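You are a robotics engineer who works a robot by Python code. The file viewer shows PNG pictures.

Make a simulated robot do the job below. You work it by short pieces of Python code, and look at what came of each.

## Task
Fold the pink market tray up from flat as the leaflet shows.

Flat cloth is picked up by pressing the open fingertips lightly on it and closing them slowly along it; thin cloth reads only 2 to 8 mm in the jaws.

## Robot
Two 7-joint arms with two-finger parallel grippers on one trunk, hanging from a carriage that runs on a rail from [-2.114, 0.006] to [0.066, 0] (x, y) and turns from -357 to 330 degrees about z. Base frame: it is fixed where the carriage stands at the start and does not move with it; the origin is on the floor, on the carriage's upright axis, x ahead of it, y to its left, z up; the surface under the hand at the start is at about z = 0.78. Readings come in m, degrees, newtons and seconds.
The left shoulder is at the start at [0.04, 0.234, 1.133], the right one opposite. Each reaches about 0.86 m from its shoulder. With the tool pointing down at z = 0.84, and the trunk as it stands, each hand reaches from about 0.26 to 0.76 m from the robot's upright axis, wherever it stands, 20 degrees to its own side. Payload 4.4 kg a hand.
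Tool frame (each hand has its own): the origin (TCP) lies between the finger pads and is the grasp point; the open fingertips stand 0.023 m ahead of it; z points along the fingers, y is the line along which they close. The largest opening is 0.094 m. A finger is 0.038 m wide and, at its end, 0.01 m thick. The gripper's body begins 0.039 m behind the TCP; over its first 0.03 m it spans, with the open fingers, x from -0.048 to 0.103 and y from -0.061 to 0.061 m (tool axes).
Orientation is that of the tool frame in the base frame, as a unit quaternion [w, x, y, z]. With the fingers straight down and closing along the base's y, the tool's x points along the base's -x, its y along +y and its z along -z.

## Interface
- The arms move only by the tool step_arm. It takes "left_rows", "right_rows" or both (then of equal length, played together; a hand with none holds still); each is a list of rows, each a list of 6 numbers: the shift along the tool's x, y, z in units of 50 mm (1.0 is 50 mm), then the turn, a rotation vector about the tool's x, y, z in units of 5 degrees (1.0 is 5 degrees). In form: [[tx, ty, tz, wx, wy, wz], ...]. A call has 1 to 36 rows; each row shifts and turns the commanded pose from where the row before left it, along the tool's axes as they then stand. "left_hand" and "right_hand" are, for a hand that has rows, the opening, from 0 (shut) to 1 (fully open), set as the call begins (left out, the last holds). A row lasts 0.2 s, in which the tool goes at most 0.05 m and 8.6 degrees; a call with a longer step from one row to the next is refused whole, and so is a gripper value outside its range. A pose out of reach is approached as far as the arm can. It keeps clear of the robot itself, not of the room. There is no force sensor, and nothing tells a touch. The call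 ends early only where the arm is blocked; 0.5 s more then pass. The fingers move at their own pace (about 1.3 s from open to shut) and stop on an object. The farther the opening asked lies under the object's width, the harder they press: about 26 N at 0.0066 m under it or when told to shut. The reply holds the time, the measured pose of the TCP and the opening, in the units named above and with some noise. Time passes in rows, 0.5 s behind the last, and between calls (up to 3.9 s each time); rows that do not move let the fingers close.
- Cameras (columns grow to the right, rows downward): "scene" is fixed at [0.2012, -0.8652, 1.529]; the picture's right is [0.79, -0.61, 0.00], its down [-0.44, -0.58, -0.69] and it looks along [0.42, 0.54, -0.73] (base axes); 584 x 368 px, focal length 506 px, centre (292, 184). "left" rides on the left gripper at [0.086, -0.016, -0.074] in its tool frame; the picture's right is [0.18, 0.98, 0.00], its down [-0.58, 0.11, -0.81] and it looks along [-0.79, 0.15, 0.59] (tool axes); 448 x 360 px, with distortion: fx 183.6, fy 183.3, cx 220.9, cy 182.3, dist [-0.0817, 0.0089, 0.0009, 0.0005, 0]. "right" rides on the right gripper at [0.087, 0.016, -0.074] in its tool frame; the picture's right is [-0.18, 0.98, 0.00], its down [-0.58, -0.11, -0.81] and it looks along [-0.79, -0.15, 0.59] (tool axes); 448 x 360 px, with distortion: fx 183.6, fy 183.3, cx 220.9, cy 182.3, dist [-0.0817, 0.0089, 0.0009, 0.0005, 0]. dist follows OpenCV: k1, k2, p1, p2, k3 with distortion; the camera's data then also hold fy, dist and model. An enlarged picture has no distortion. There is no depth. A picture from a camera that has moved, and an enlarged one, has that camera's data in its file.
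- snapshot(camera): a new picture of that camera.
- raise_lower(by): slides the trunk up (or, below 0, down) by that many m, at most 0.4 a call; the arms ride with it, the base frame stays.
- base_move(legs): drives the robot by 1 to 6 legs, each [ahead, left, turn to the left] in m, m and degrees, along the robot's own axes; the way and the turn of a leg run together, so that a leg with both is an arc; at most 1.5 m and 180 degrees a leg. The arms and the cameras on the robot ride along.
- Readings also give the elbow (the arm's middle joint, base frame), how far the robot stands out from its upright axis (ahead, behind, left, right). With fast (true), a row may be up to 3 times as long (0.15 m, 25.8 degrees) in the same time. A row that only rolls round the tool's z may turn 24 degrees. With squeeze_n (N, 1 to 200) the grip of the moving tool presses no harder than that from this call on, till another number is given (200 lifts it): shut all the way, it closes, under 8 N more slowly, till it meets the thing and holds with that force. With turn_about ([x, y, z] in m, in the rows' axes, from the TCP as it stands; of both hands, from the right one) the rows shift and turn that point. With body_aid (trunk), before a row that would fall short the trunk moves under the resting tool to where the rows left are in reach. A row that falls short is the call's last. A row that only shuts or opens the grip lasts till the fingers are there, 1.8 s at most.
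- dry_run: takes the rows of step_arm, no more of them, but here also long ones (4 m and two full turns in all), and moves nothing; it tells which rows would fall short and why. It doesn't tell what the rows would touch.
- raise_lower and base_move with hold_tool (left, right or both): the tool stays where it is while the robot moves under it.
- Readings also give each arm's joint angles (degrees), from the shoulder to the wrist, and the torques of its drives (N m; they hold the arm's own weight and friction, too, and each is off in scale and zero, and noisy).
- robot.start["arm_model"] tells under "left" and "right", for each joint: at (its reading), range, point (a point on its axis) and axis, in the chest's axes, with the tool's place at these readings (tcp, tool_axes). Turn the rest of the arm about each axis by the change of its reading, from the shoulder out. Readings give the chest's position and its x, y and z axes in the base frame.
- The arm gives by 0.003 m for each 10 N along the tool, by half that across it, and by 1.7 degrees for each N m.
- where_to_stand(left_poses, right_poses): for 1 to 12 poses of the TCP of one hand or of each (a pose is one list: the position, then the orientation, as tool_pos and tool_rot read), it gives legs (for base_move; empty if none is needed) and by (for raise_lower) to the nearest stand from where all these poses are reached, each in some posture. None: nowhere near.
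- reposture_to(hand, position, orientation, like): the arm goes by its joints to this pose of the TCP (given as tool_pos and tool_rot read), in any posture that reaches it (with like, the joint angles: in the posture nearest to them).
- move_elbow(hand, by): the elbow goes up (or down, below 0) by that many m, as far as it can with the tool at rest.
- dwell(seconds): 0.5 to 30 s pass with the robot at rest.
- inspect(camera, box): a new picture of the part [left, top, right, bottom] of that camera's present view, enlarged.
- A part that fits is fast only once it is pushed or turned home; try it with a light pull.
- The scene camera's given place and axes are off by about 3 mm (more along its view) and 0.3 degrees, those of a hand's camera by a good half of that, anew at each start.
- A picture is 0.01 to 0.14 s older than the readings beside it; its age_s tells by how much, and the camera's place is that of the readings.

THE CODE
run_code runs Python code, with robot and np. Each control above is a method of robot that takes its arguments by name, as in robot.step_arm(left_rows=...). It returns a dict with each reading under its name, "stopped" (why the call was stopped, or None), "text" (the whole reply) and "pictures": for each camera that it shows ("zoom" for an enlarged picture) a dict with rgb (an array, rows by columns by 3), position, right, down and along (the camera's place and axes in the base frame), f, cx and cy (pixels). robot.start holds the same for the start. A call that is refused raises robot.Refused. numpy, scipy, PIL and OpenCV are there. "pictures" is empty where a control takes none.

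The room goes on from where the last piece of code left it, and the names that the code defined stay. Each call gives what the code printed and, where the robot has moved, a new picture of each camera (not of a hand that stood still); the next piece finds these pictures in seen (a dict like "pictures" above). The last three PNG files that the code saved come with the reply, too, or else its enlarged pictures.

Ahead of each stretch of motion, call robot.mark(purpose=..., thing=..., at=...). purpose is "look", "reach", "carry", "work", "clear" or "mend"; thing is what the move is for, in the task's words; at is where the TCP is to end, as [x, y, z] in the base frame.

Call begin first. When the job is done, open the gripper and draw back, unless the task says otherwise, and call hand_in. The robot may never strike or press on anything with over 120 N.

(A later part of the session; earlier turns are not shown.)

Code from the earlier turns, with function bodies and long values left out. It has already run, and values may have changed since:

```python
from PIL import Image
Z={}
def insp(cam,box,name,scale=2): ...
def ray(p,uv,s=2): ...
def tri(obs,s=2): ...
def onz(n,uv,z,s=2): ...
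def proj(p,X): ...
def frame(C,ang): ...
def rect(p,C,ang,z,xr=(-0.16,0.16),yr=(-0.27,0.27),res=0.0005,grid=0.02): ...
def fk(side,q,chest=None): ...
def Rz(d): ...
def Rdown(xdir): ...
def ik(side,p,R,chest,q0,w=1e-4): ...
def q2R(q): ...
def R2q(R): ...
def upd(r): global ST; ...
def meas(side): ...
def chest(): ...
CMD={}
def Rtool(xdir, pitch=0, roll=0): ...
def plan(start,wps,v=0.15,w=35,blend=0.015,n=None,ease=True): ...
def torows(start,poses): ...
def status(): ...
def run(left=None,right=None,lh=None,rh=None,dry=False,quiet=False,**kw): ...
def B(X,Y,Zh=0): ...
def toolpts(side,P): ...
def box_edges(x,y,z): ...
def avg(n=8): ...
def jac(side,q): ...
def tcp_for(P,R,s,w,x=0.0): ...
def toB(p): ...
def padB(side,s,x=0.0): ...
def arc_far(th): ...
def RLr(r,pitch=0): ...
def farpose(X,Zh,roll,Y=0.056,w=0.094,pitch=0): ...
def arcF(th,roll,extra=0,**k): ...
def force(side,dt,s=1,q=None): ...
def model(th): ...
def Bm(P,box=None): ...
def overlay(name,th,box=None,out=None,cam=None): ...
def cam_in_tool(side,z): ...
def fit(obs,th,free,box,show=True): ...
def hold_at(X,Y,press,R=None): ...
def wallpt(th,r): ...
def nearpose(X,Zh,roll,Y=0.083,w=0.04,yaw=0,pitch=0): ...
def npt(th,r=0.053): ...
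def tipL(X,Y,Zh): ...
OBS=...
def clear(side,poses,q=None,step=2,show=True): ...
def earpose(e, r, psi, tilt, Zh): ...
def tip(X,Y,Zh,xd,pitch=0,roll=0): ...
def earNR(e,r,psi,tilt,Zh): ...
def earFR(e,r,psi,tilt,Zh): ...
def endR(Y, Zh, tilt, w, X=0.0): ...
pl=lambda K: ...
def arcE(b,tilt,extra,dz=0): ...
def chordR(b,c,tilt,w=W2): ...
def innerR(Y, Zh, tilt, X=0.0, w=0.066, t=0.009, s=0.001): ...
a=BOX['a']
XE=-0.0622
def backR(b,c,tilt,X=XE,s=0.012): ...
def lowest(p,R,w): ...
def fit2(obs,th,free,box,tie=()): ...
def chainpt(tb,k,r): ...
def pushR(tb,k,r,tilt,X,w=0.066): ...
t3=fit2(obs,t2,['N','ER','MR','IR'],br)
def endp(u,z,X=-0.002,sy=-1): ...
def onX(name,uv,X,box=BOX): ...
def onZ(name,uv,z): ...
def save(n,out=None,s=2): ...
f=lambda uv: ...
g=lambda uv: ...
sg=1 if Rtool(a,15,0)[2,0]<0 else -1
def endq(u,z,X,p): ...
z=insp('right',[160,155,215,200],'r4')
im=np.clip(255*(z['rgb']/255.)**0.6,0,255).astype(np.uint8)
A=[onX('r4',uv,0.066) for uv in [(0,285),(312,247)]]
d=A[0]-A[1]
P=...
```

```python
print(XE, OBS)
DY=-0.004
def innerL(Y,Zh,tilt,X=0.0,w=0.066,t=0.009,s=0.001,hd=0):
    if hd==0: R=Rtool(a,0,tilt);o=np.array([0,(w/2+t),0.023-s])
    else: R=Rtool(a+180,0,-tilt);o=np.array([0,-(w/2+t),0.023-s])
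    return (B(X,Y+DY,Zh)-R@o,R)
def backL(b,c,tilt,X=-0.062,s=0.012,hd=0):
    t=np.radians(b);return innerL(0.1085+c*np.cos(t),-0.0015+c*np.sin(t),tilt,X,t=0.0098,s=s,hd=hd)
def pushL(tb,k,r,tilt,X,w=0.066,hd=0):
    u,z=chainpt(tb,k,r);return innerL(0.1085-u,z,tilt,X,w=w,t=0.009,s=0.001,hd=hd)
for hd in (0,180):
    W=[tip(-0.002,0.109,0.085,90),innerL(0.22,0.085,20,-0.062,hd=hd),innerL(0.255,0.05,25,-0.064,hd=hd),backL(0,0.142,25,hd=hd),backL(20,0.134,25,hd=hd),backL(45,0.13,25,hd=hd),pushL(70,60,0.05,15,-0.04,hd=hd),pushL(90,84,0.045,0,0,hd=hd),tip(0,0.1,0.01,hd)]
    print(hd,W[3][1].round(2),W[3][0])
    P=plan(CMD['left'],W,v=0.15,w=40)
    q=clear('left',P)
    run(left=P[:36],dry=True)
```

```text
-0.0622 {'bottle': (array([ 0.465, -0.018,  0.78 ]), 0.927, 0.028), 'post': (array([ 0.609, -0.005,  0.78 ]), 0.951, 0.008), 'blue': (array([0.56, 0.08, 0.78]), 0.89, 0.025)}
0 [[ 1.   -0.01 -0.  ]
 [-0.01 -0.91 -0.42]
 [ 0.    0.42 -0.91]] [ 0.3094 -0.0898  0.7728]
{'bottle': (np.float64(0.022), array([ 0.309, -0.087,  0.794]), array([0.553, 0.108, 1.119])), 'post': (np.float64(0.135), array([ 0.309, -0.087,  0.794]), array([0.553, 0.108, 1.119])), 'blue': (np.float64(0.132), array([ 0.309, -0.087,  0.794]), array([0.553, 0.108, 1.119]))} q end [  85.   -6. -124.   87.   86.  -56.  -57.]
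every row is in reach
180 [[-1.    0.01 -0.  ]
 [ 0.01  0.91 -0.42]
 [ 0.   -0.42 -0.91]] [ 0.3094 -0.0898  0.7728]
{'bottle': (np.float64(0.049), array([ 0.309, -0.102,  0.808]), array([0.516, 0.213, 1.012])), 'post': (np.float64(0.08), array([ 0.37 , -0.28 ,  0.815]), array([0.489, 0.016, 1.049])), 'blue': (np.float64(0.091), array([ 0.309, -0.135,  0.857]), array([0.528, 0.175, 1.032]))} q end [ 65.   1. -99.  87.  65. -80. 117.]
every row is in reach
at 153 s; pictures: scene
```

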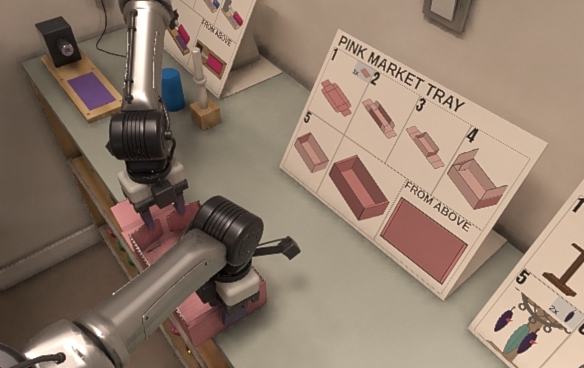

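```python
HD=180
hov=innerL(0.256,0.052,25,-0.064,hd=HD)
PL=plan(CMD['left'],[tip(-0.002,0.109,0.075,90),tip(-0.015,0.16,0.095,120),hov],v=0.13,w=40,blend=0.02)
hr=tip(-0.004,-0.039,0.062,0)
PR=plan(CMD['right'],[tip(-0.004,-0.1035,0.078,0),tip(-0.004,-0.06,0.082,0),hr],v=0.07,w=30,blend=0.008,n=len(PL))
print(len(PL));clear('left',PL)
# lowest fingertip of each hand along the way
def low(P,w):
    out=[]
    for p,R in P:
        c=[toB(p+R@np.array([sx*0.019,sy*y,0.023])) for sx in(1,-1) for sy in(1,-1) for y in (w/2,w/2+0.01)]
        c=np.array(c);out.append((c[:,0].max().round(3),c[:,1].min().round(3),c[:,1].max().round(3),c[:,2].min().round(3)))
    return np.array(out)
print(low(PL,0.066));print(low(PR,0.06))
run(left=PL,right=PR,dry=True)
```

```text
15
{'bottle': (np.float64(0.063), array([ 0.313, -0.097,  0.844]), array([0.536, 0.202, 1.047])), 'post': (np.float64(0.137), array([ 0.325, -0.131,  0.86 ]), array([0.551, 0.146, 1.091])), 'blue': (np.float64(0.116), array([ 0.308, -0.08 ,  0.837]), array([0.523, 0.23 , 1.027]))} q end [  58.   34. -109.  136.   26.  -69.  139.]
[[ 0.041  0.09   0.128  0.058]
 [ 0.04   0.092  0.13   0.072]
 [ 0.04   0.098  0.147  0.08 ]
 [ 0.038  0.106  0.166  0.086]
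 [ 0.035  0.115  0.184  0.091]
 [ 0.03   0.125  0.202  0.092]
 [ 0.023  0.137  0.221  0.083]
 [ 0.014  0.151  0.239  0.072]
 [ 0.005  0.166  0.256  0.062]
 [-0.004  0.181  0.272  0.052]
 [-0.014  0.197  0.287  0.043]
 [-0.024  0.214  0.302  0.033]
 [-0.034  0.232  0.316  0.024]
 [-0.042  0.245  0.325  0.018]
 [-0.045  0.251  0.329  0.015]]
[[ 0.014 -0.144 -0.064  0.035]
 [ 0.014 -0.144 -0.064  0.041]
 [ 0.014 -0.144 -0.064  0.051]
 [ 0.015 -0.144 -0.063  0.06 ]
 [ 0.015 -0.143 -0.063  0.069]
 [ 0.015 -0.141 -0.061  0.077]
 [ 0.015 -0.134 -0.054  0.079]
 [ 0.015 -0.125 -0.045  0.08 ]
 [ 0.015 -0.116 -0.036  0.081]
 [ 0.015 -0.107 -0.027  0.081]
 [ 0.015 -0.099 -0.019  0.08 ]
 [ 0.015 -0.092 -0.012  0.074]
 [ 0.015 -0.086 -0.006  0.068]
 [ 0.015 -0.081 -0.001  0.064]
 [ 0.015 -0.079  0.001  0.062]]
every row is in reach
at 153 s; pictures: scene
```

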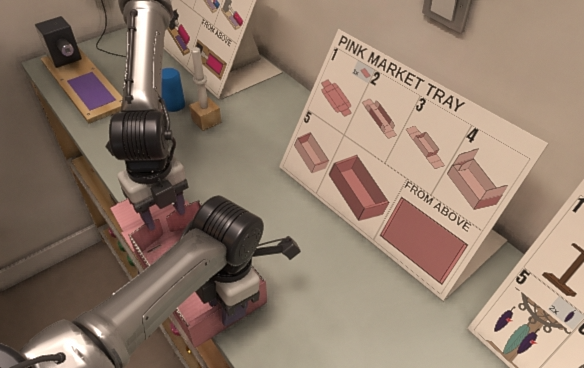

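```python
robot.mark(purpose='reach',thing='left end flap of the tray (left hand) and the tray floor to hold it (right hand)',at=list(backL(0,0.14,25,hd=HD)[0]))
run(left=PL,right=PR,rh=0.06/0.094)
insp('right',[170,30,400,215],'r1')
insp('left',[0,0,448,360],'l1')
insp('scene',[60,150,340,368],'s1')
```

```text
left p [ 0.3081 -0.0777  0.8387] err mm [0.6 2.7 2.1] rot err [ 0.18  0.1  -0.11] w 0.0482 elbow [0.5323, 0.2186, 1.0437]
   q [62.3, 33.0, -113.2, 136.7, 26.3, -67.3, 142.9] tq [12.69, 0.85, 6.6, 5.6, -0.32, 0.37, -0.11]
right p [ 0.3685 -0.4195  0.8647] err mm [ 3.9 -0.2 -2.7] rot err [-0.11  0.57 -0.76] w 0.0601 elbow [0.0771, -0.5546, 1.0522]
   q [53.8, 46.3, -72.1, 106.7, -115.7, 88.6, 30.8] tq [17.65, 4.97, 7.9, 2.16, 0.04, 0.0, -0.13]
t 156.7 chest z 1.2077 stopped None
at 157 s; pictures: scene, right, left, r1.png, l1.png, s1.png
```

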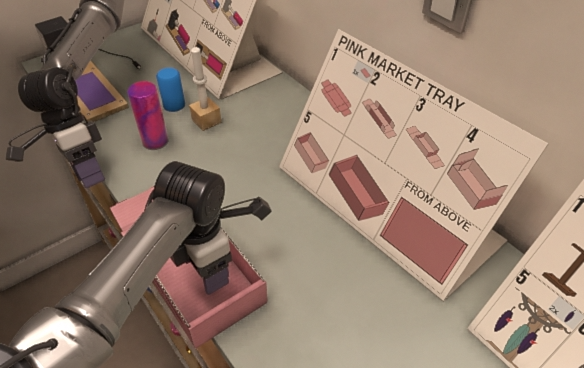

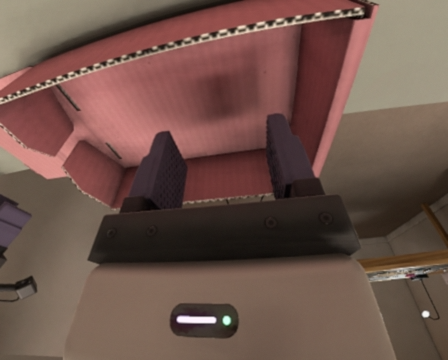

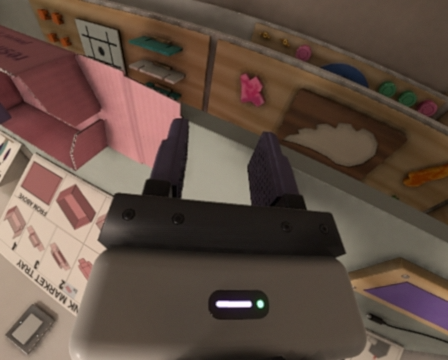

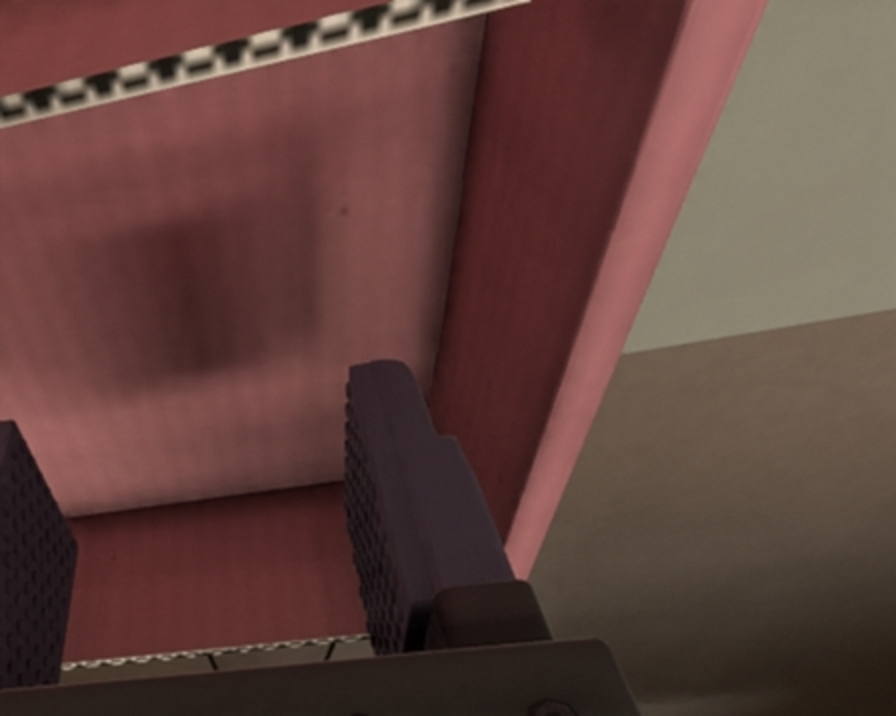

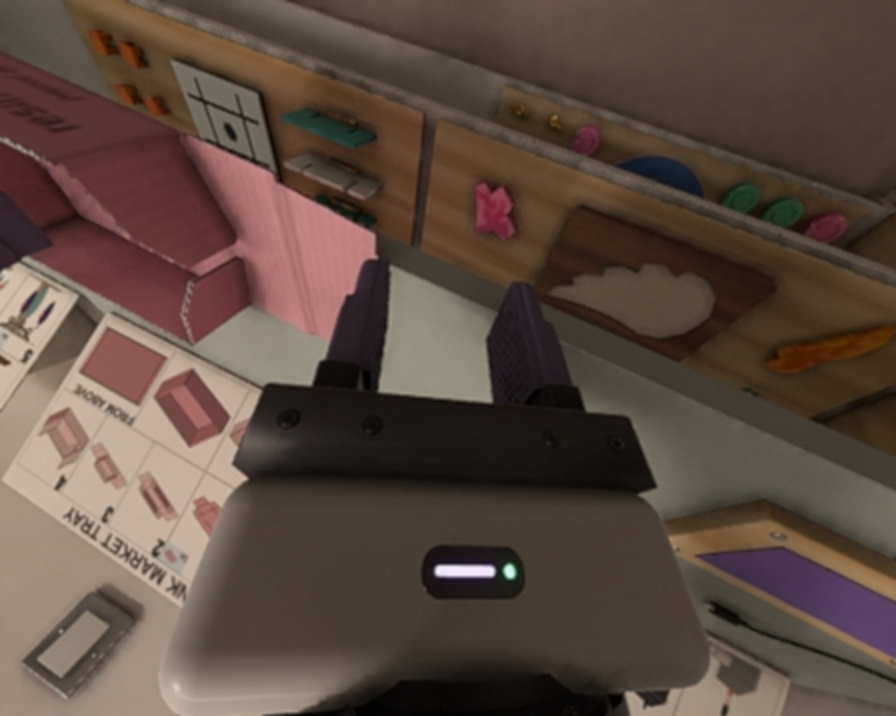

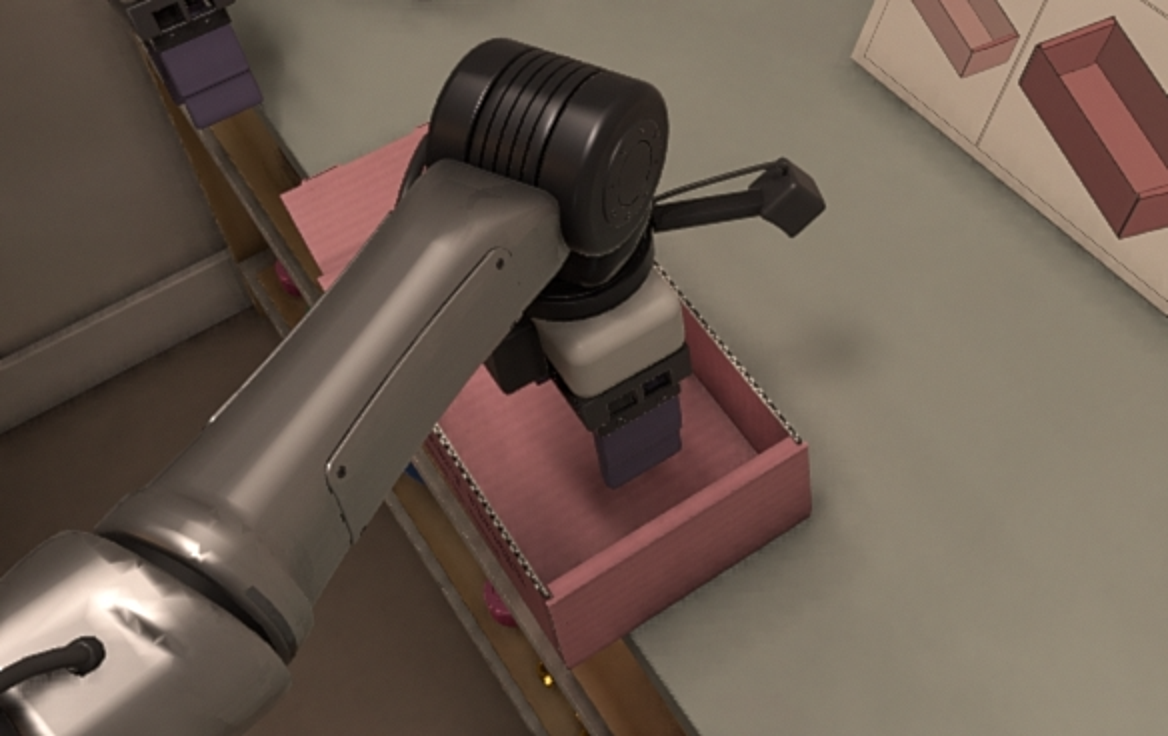

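```python
insp('left',[120,70,300,200],'l2')
insp('scene',[90,170,170,230],'s2')
insp('right',[0,60,140,215],'r2')
```

```text
at 157 s; pictures: l2.png, s2.png, r2.png
```

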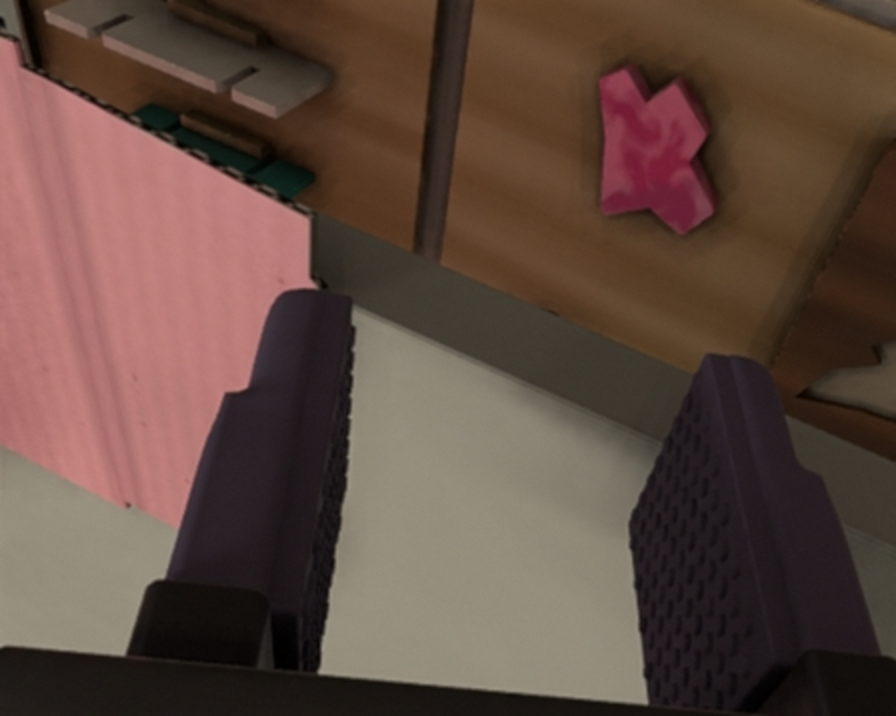

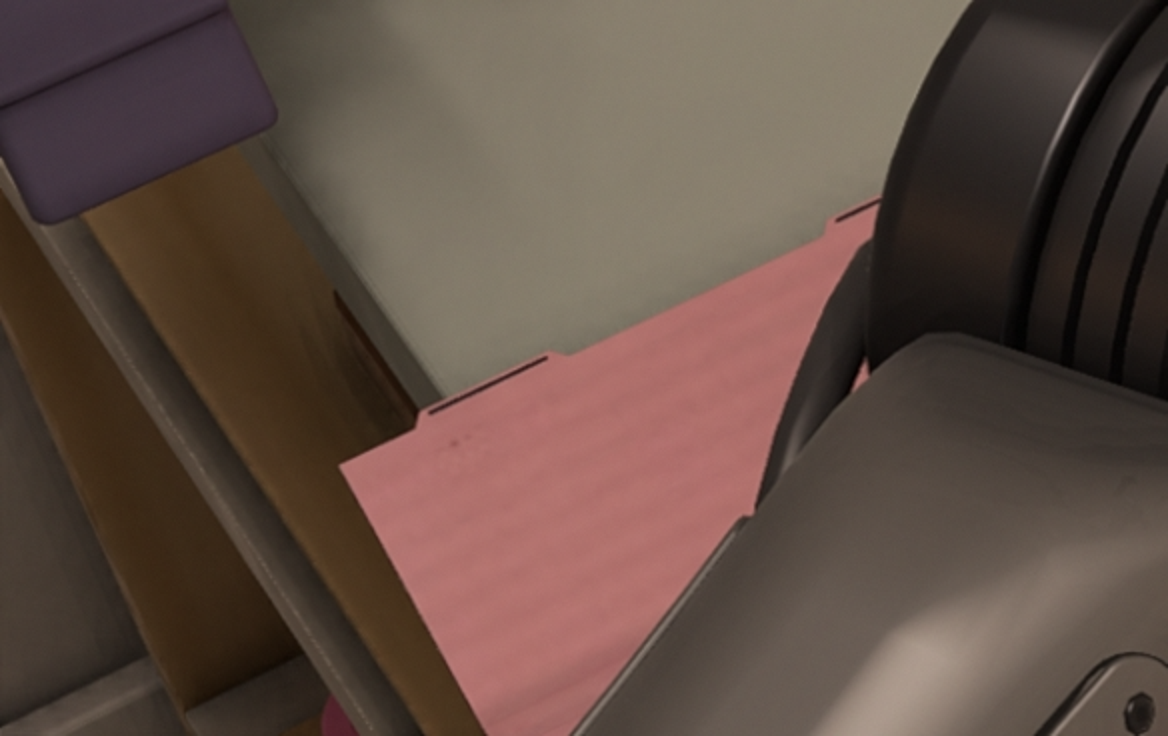

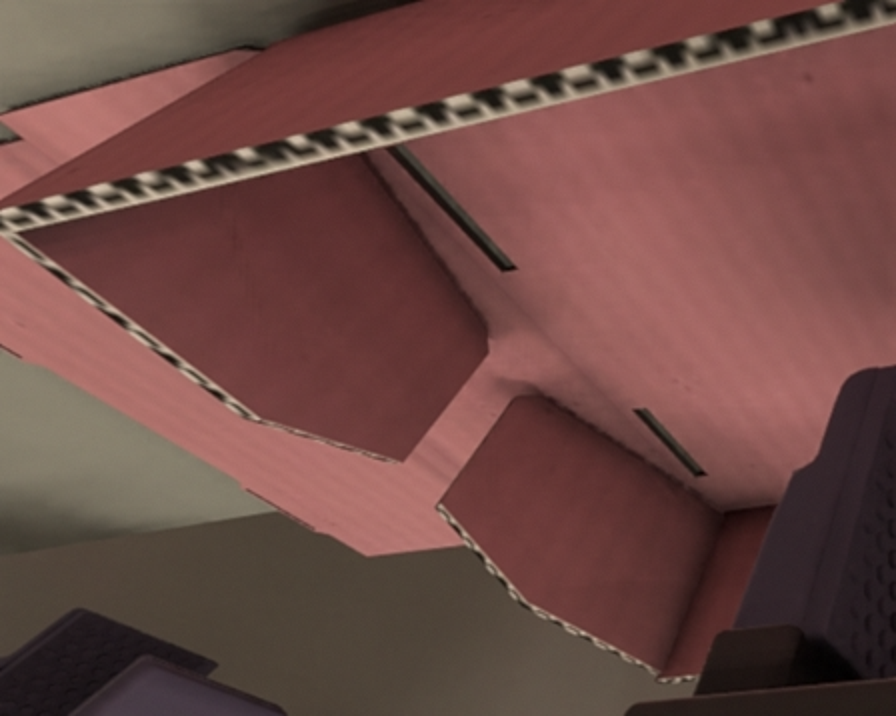

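```python
def ray(name,uv):
    p=Z[name];u,v=np.array(uv)/2
    d=p['along']+p['right']*(u-p['cx'])/p['f']+p['down']*(v-p['cy'])/p['f']
    o=toB(p['position']);e=toB(p['position']+d)-o;return o,e/np.linalg.norm(e)
def tri(*obs):
    A=np.zeros((3,3));b=np.zeros(3)
    for n,uv in obs:
        o,e=ray(n,uv);M=np.eye(3)-np.outer(e,e);A+=M;b+=M@o
    return np.linalg.solve(A,b)
print('corner',tri(('l2',(309,216)),('s2',(339,466))),tri(('l2',(309,216)),('s2',(339,466)),('r2',(367,556))))
print('corner z0',onZ('l2',(309,216),0),onZ('s2',(339,466),0),onZ('r2',(367,556),0))
print('tab',onZ('l2',(311,277),0),onZ('s2',(415,428),0),onZ('s2',(421,408),0))
print('notch',onZ('l2',(18,42),0),onZ('l2',(22,68),0),onZ('l2',(130,505),0))
for uv in [(355,305),(500,368),(660,441),(860,532)]: print('edge',onZ('l2',uv,-0.003))
for uv in [(275,135),(450,398)]: print('edge s',onZ('s2',uv,-0.003))
print('slots r',[onZ('r2',uv,0).round(4) for uv in [(503,272),(518,267),(634,410),(647,408),(695,476),(708,474),(722,513)]])
print('fingers',padB('left',-1),padB('left',1))
brr={'C':B(-0.002,-0.004,0),'a':a}
obs=[('r2','FL',3,(402,462)),('r2','FL',4,(490,350)),('r2','NL',3,(440,507)),('r2','NL',4,(515,397)),('r2','NL',1,(660,680)),('r2','FL',1,(5,232))]
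t4=dict(t3);t4.update(ER=90,MR=90,IR=90)
t4=fit2(obs,t4,['N','F','NL','FL'],brr);overlay('r2',t4,brr)
```

```text
corner [-0.0597  0.2374  0.0012] [-0.0596  0.2376  0.0014]
corner z0 [-0.0588  0.2366  0.    ] [-0.0595  0.2386  0.    ] [-0.0609  0.2411  0.    ]
tab [-0.046   0.2371  0.    ] [-0.0466  0.2388  0.    ] [-0.0441  0.2422  0.    ]
notch [-0.0678  0.1739  0.    ] [-0.063   0.1733  0.    ] [0.0617 0.1737 0.    ]
edge [-0.0418  0.2455 -0.003 ]
edge [-0.0424  0.2784 -0.003 ]
edge [-0.0423  0.3131 -0.003 ]
edge [-0.0423  0.3542 -0.003 ]
edge s [-0.0381  0.3169 -0.003 ]
edge s [-0.039   0.2443 -0.003 ]
slots r [array([0.0222, 0.0999, 0.    ]), array([0.0226, 0.0955, 0.    ]), array([-0.0207,  0.1001,  0.    ]), array([-0.0208,  0.096 ,  0.    ]), array([-0.0479,  0.1007,  0.    ]), array([-0.0479,  0.0962,  0.    ]), array([-0.0654,  0.1034,  0.    ])]
fingers [-0.0635  0.2705  0.0455] [-0.0635  0.3143  0.0253]
{'F': 88.9, 'FR': 93.0, 'N': 93.1, 'NL': 66.2, 'FL': 74.1, 'NR': 93.0, 'ER': 90.0, 'MR': 90.0, 'IR': 90.0} [-0.3 10.6 -1.3 15.5  0.  -3.1  5.   8.   5.5 -5.8  3.8  1.3]
at 157 s; pictures: r2o.png
```

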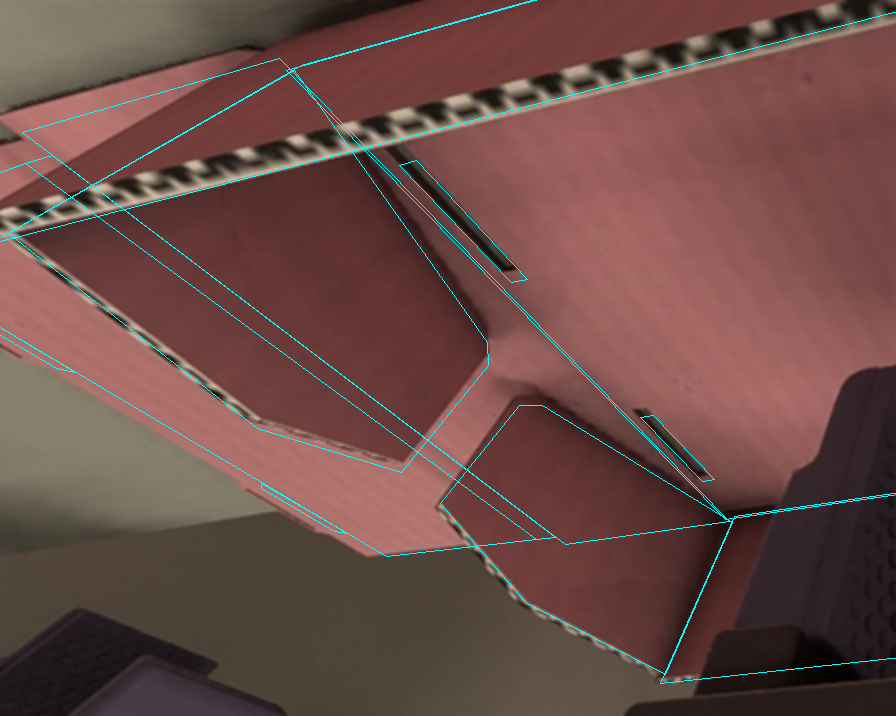

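```python
insp('left',[0,50,150,185],'l3')
insp('right',[330,0,400,50],'r3')
```

```text
at 157 s; pictures: l3.png, r3.png
```

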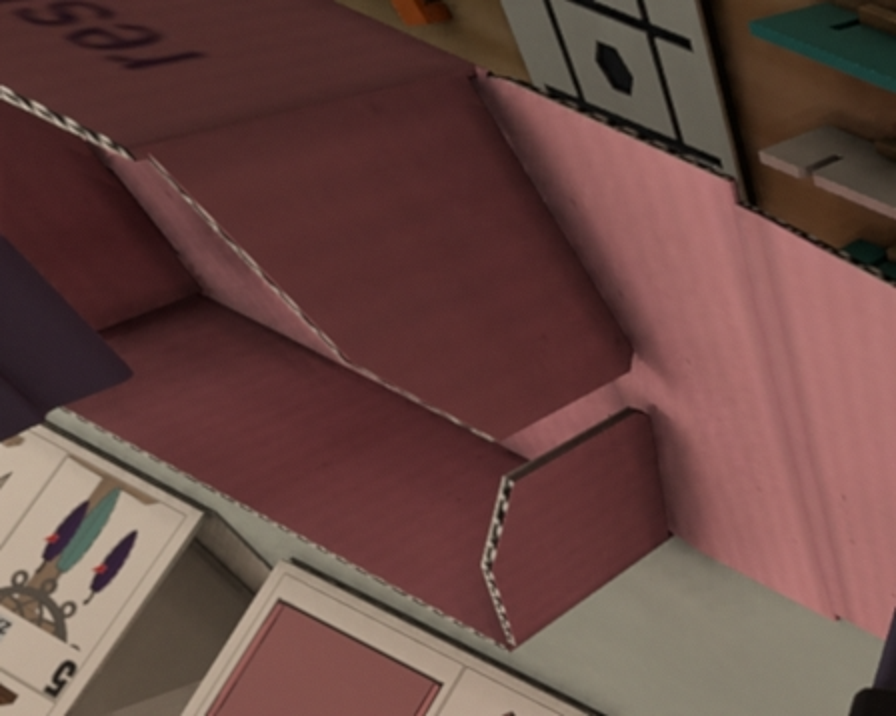

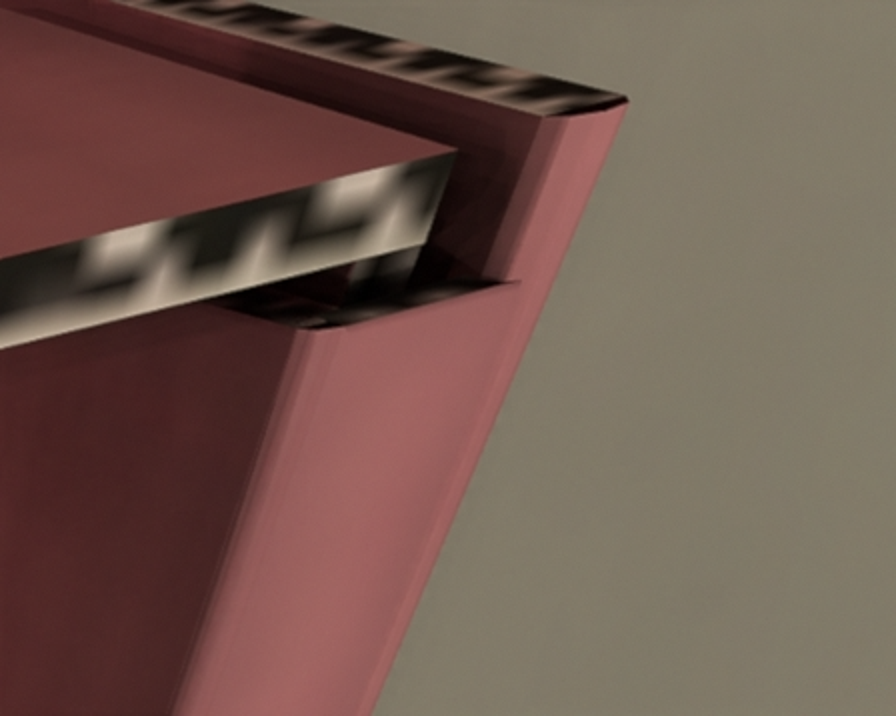

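```python
pts={'NL tip top':(('l3',(500,442)),('r2',(440,507))),'NL ridge':(('l3',(345,360)),('r2',(520,597))),'NL tip bot':(('l3',(632,370)),('r2',(515,397))),'NL hinge top':(('l3',(150,157)),('r2',(660,680))),
'FL tip top':(('l3',(508,478)),('r2',(402,462))),'FL ridge':(('l3',(487,568)),('r2',(255,418))),'FL tip bot':(('l3',(632,408)),('r2',(490,350))),'FL hinge top':(('l3',(512,645)),('r2',(5,232)))}
Q={k:tri(*v) for k,v in pts.items()}
for k,v in Q.items(): print(k,v.round(4))
for s in ('NL','FL'):
    d=Q[s+' tip top']-Q[s+' hinge top'];print(s,'angle',np.degrees(np.arctan2(abs(d[0]),d[1])))
print([onZ('l3',uv,0).round(4) for uv in [(472,77),(488,72),(735,182),(670,535),(838,618)]])
```

```text
NL tip top [-0.0086  0.1263  0.0413]
NL ridge [-0.0306  0.1169  0.0546]
NL tip bot [-0.0078  0.1251  0.0032]
NL hinge top [-0.067   0.1062  0.0587]
FL tip top [0.0054 0.1203 0.0412]
FL ridge [0.0296 0.1144 0.0545]
FL tip bot [0.0064 0.1186 0.0031]
FL hinge top [0.0652 0.1043 0.0574]
NL angle 71.00487684420925
FL angle 75.03148143453917
[array([-0.0657,  0.1067,  0.    ]), array([-0.0683,  0.1126,  0.    ]), array([-0.0678,  0.1742,  0.    ]), array([0.063 , 0.1061, 0.    ]), array([0.0621, 0.1731, 0.    ])]
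at 157 s; pictures: none, as the robot has not moved
```

```python
XL=-0.068
e=backL(0,0.145,25,XL,hd=HD)
PL=plan(CMD['left'],[innerL(0.256,0.044,25,XL,hd=HD),e],v=0.07,blend=0.003)
PR=plan(CMD['right'],[tip(-0.003,-0.039,0.006,0),tip(-0.003,-0.039,-0.004,0)],v=0.06,blend=0,n=len(PL))
print(low(PL,0.066));print(low(PR,0.06)[:,3])
robot.mark(purpose='reach',thing='left end flap of the tray (left hand); tray floor held by the right hand',at=list(e[0]))
run(left=PL,right=PR,lh=0.066/0.094)
print(padB('left',-1),padB('left',1))
insp('left',[60,50,260,210],'l1')
insp('scene',[70,150,190,240],'s2')
```

```text
[[-0.047  0.251  0.329  0.012]
 [-0.049  0.25   0.328  0.003]
 [-0.049  0.249  0.327 -0.01 ]
 [-0.049  0.247  0.325 -0.023]
 [-0.049  0.246  0.324 -0.036]
 [-0.049  0.245  0.323 -0.045]
 [-0.049  0.244  0.322 -0.049]]
[ 0.058  0.049  0.036  0.022  0.009 -0.    -0.004]
left p [ 0.3048 -0.0838  0.7741] err mm [1.3 3.  1.3] rot err [ 0.04 -0.01 -0.08] w 0.0658 elbow [0.5141, 0.2208, 1.0144]
   q [56.3, 31.4, -115.7, 126.9, 19.9, -61.1, 142.1] tq [12.06, 1.41, 6.23, 6.2, -0.21, 0.34, -0.16]
right p [ 0.3683 -0.4202  0.8049] err mm [ 2.7 -0.9  3.5] rot err [ 0.    0.34 -0.53] w 0.06 elbow [0.0702, -0.5436, 1.0275]
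   q [49.4, 44.3, -74.2, 100.9, -120.3, 82.3, 28.5] tq [11.32, 5.22, 3.33, -1.41, -1.04, -0.94, -0.13]
t 159.2 chest z 1.2095 stopped None
[-0.0667  0.2564 -0.0153] [-0.0666  0.3161 -0.043 ]
at 159 s; pictures: scene, right, left, l1.png, s2.png
```

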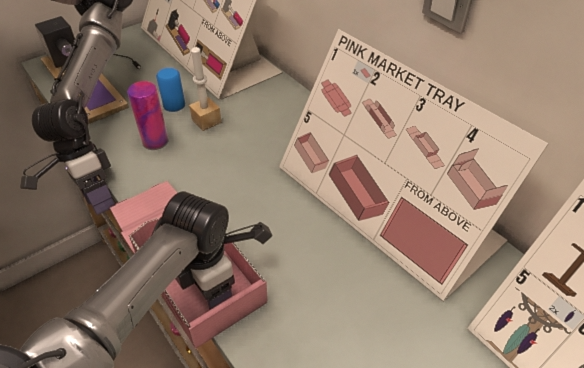

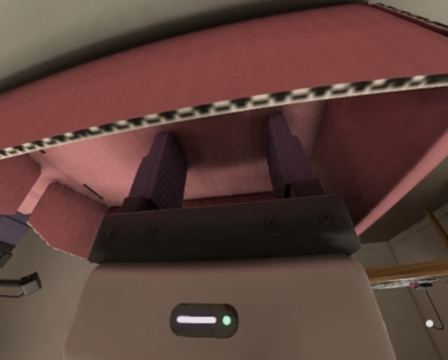

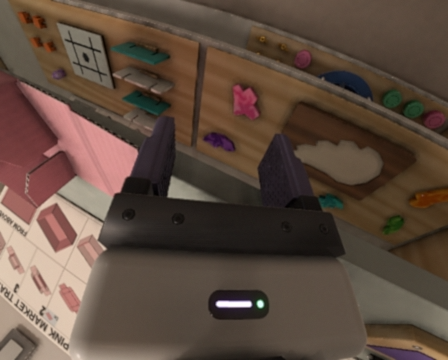

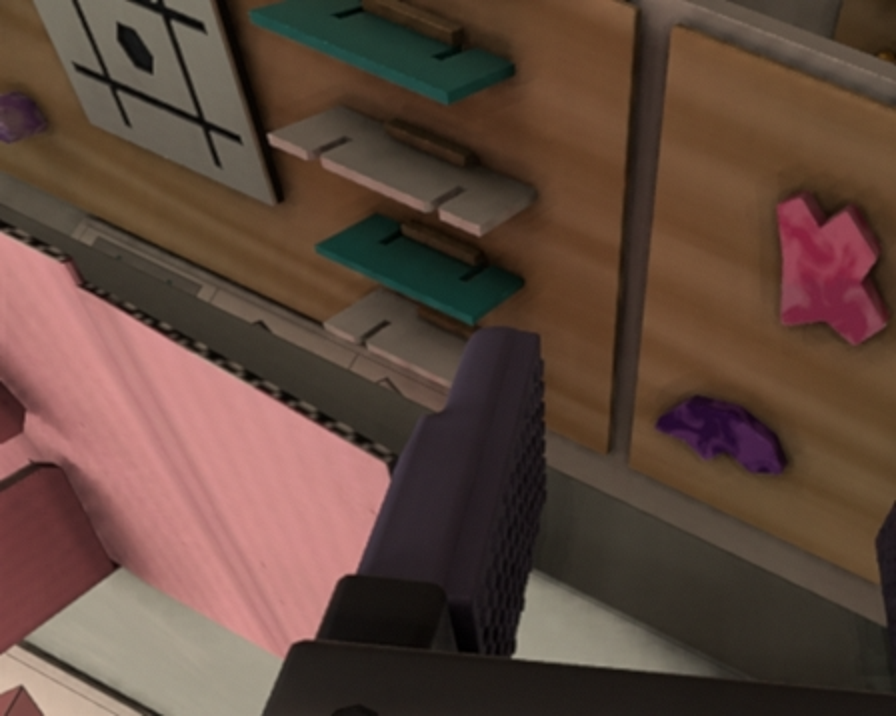

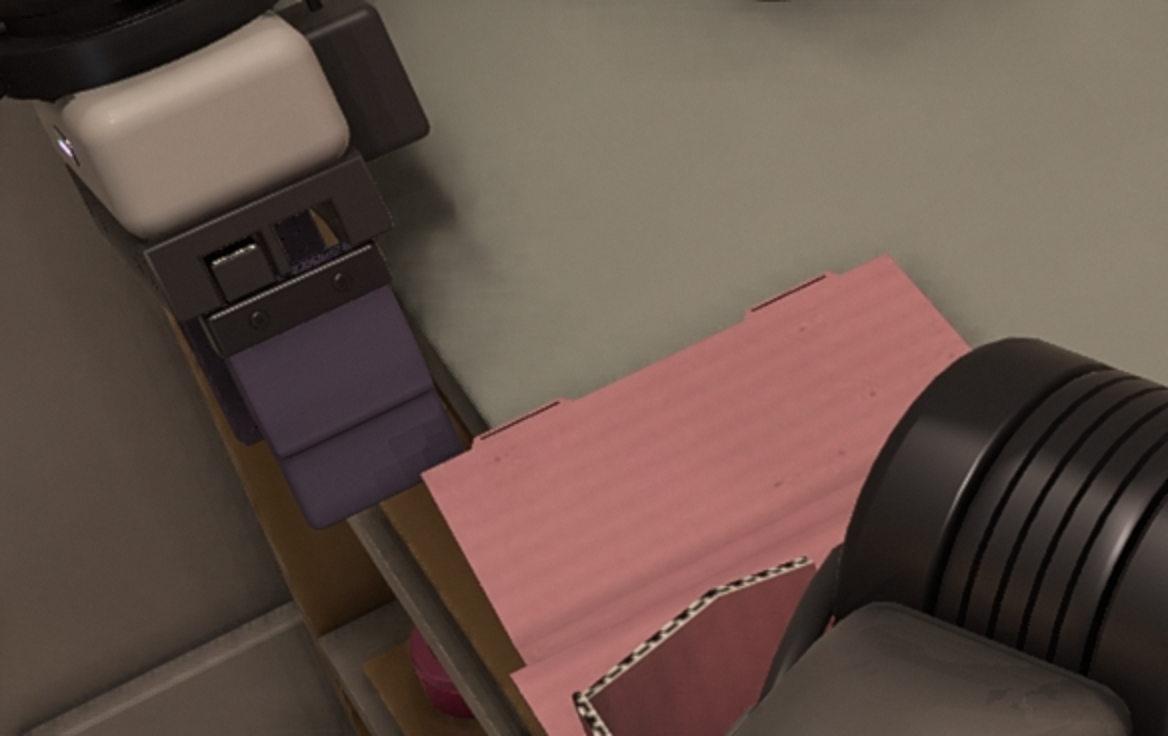

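```python
W=[backL(0,0.137,25,XL,hd=HD),backL(0.5,0.131,25,XL,hd=HD)]+[backL(b,c,25,XL,hd=HD) for b,c in [(3,0.1295),(7,0.129),(12,0.1288),(17,0.1285),(22,0.128),(27,0.1275),(31,0.127),(33,0.1268)]]
robot.mark(purpose='work',thing='left end wall of the tray (fold it up)',at=list(pushL(90,84,0.045,0,0,hd=HD)[0]))
run(left=W)
insp('left',[0,50,230,234],'l1')
insp('scene',[70,130,230,250],'s2')
insp('right',[0,110,140,270],'r2')
```

```text
left p [ 0.3044 -0.1223  0.8439] err mm [1.3 3.1 2.1] rot err [ 0.18 -0.04 -0.2 ] w 0.0653 elbow [0.5344, 0.1736, 1.0424]
   q [63.8, 26.2, -110.6, 132.0, 30.9, -68.3, 143.9] tq [14.41, -0.41, 8.44, 4.73, -0.66, 0.31, -0.09]
right p [ 0.3687 -0.4206  0.8061] err mm [ 3.1 -1.3  4.7] rot err [ 0.    0.34 -0.53] w 0.06 elbow [0.0729, -0.546, 1.0262]
   q [49.5, 44.4, -74.1, 101.0, -120.1, 82.4, 28.5] tq [10.67, 4.96, 3.01, -0.67, -0.68, -0.67, -0.08]
t 161.5 chest z 1.2082 stopped None
at 161 s; pictures: scene, left, l1.png, s2.png, r2.png
```

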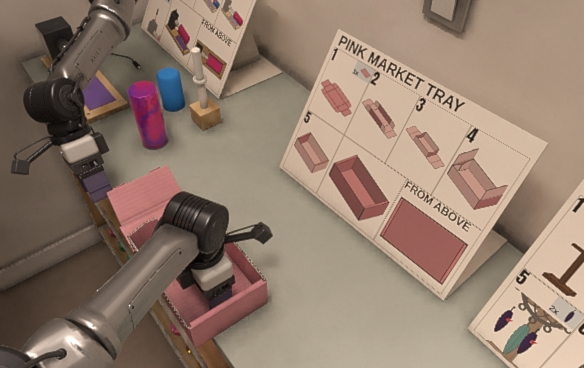

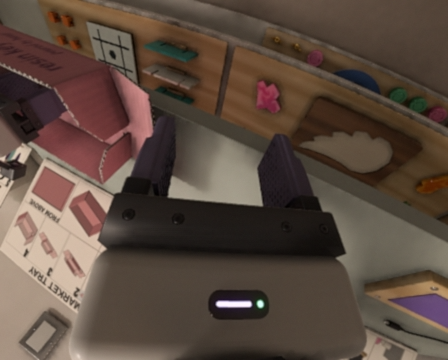

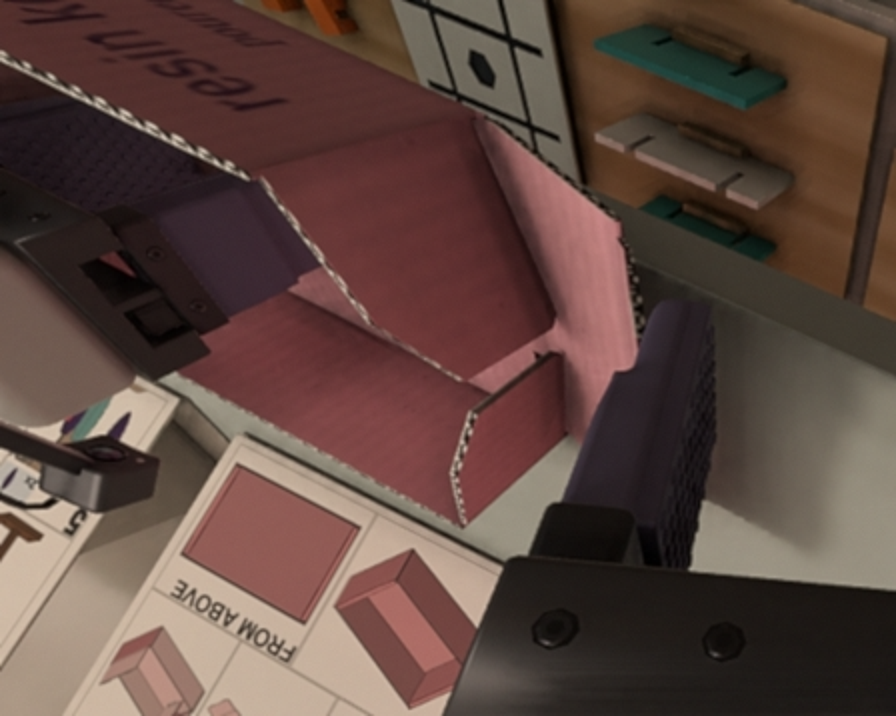

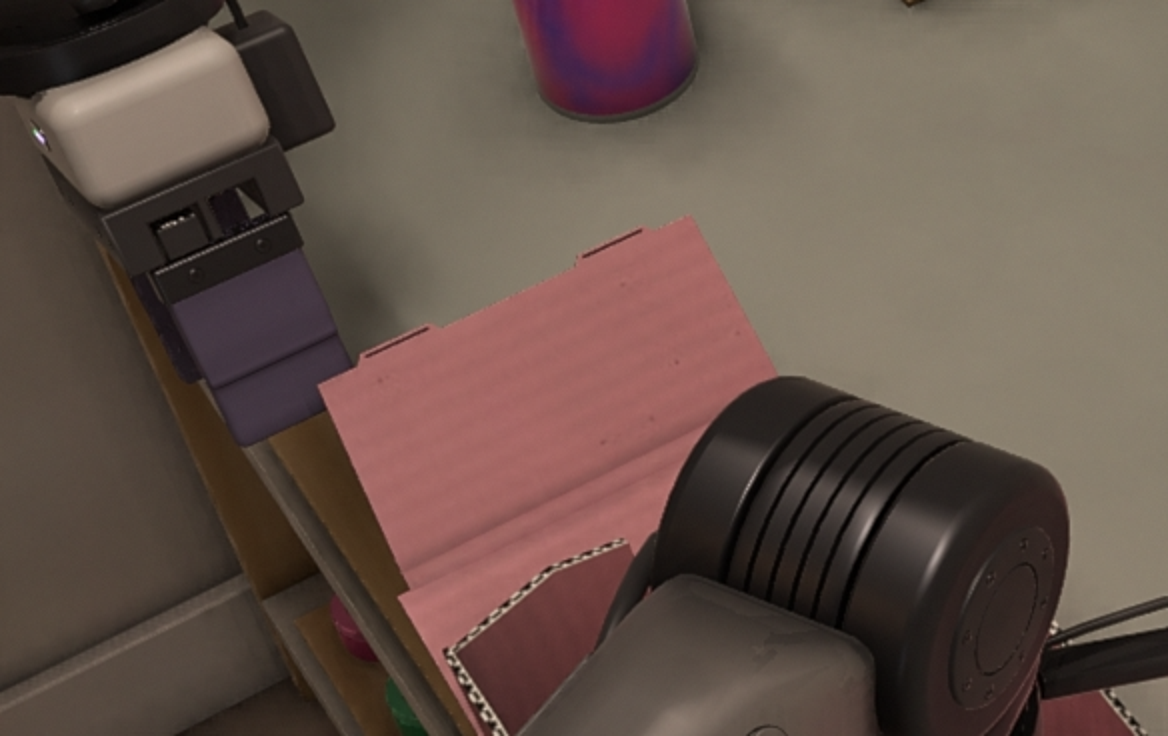

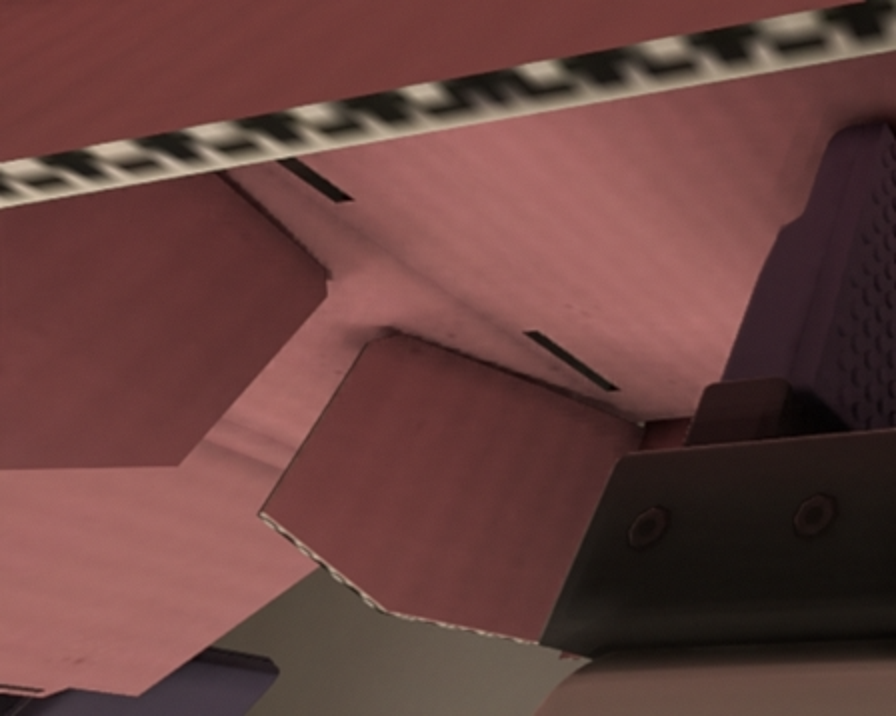

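```python
c=tri(('s2',(318,385)),('r2',(138,694)));n=tri(('s2',(398,597)),('l1',(620,225)))
print('corner',c.round(4),'notch',n.round(4))
print('E',np.degrees(np.arctan2(n[2],n[1]-0.1045)),'I dir',np.degrees(np.arctan2(c[2]-n[2],c[1]-n[1])))
pts={'NL tip top':(('l1',(463,380)),('r2',(261,513))),'NL ridge':(('l1',(372,325)),('r2',(383,610))),'NL tip bot':(('l1',(553,327)),('r2',(367,343))),'NL hinge top':(('l1',(262,180)),('s2',(455,655))),
'FL tip top':(('l1',(472,413)),('r2',(180,465))),'FL tip bot':(('l1',(553,353)),('r2',(329,293)))}
Q={k:tri(*v) for k,v in pts.items()}
for k,v in Q.items(): print(k,v.round(4))
print(padB('left',-1))
insp('scene',[170,260,280,350],'s3')
insp('right',[320,0,448,215],'r3')
```

```text
corner [-0.0591  0.2098  0.0692] notch [-0.0655  0.1671  0.0179]
E 15.964275180055019 I dir 50.2197873968403
NL tip top [-0.0113  0.1247  0.0476]
NL ridge [-0.0354  0.1171  0.0598]
NL tip bot [-0.0083  0.1239  0.0099]
NL hinge top [-0.0668  0.1025  0.0578]
FL tip top [0.0063 0.1194 0.0462]
FL tip bot [0.0062 0.118  0.0081]
[-0.0669  0.2181  0.0543]
at 161 s; pictures: s3.png, r3.png
```

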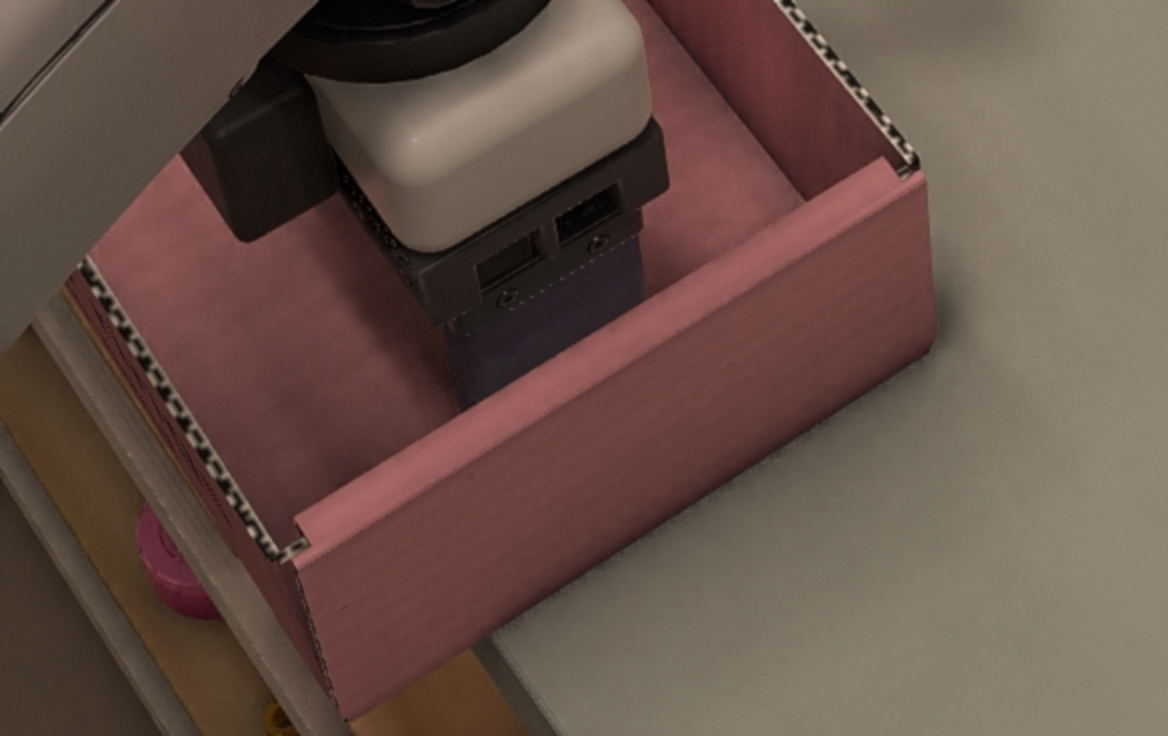

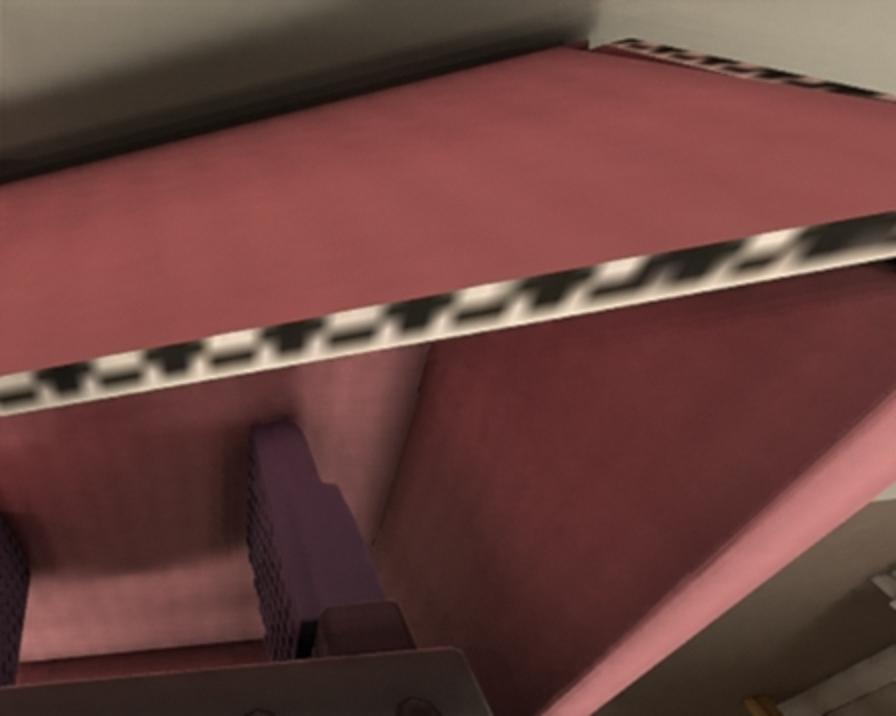

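```python
W=[backL(b,c,25,XL,hd=HD) for b,c in [(30,0.1272),(25,0.128),(20,0.129),(16,0.130),(14,0.1305)]]
robot.mark(purpose='mend',thing='left end wall of the tray (ease it off the stuck ears)',at=list(W[-1][0]))
run(left=W)
insp('left',[0,50,230,234],'l1')
insp('scene',[70,130,230,250],'s2')
insp('right',[0,110,140,270],'r2')
```

```text
left p [ 0.3044 -0.103   0.8061] err mm [1.1 2.2 1.7] rot err [ 0.04 -0.01 -0.08] w 0.0655 elbow [0.5245, 0.1966, 1.0257]
   q [59.6, 28.9, -113.6, 129.4, 24.7, -64.6, 142.9] tq [13.26, 1.29, 7.2, 5.61, -0.42, 0.37, -0.16]
right p [ 0.3687 -0.4207  0.8061] err mm [ 3.1 -1.4  4.7] rot err [ 0.    0.34 -0.53] w 0.06 elbow [0.0707, -0.5436, 1.0283]
   q [49.4, 44.3, -74.2, 100.8, -120.3, 82.2, 28.5] tq [10.86, 5.0, 3.17, -0.82, -0.73, -0.66, -0.1]
t 162.9 chest z 1.2095 stopped None
at 163 s; pictures: scene, left, l1.png, s2.png, r2.png
```

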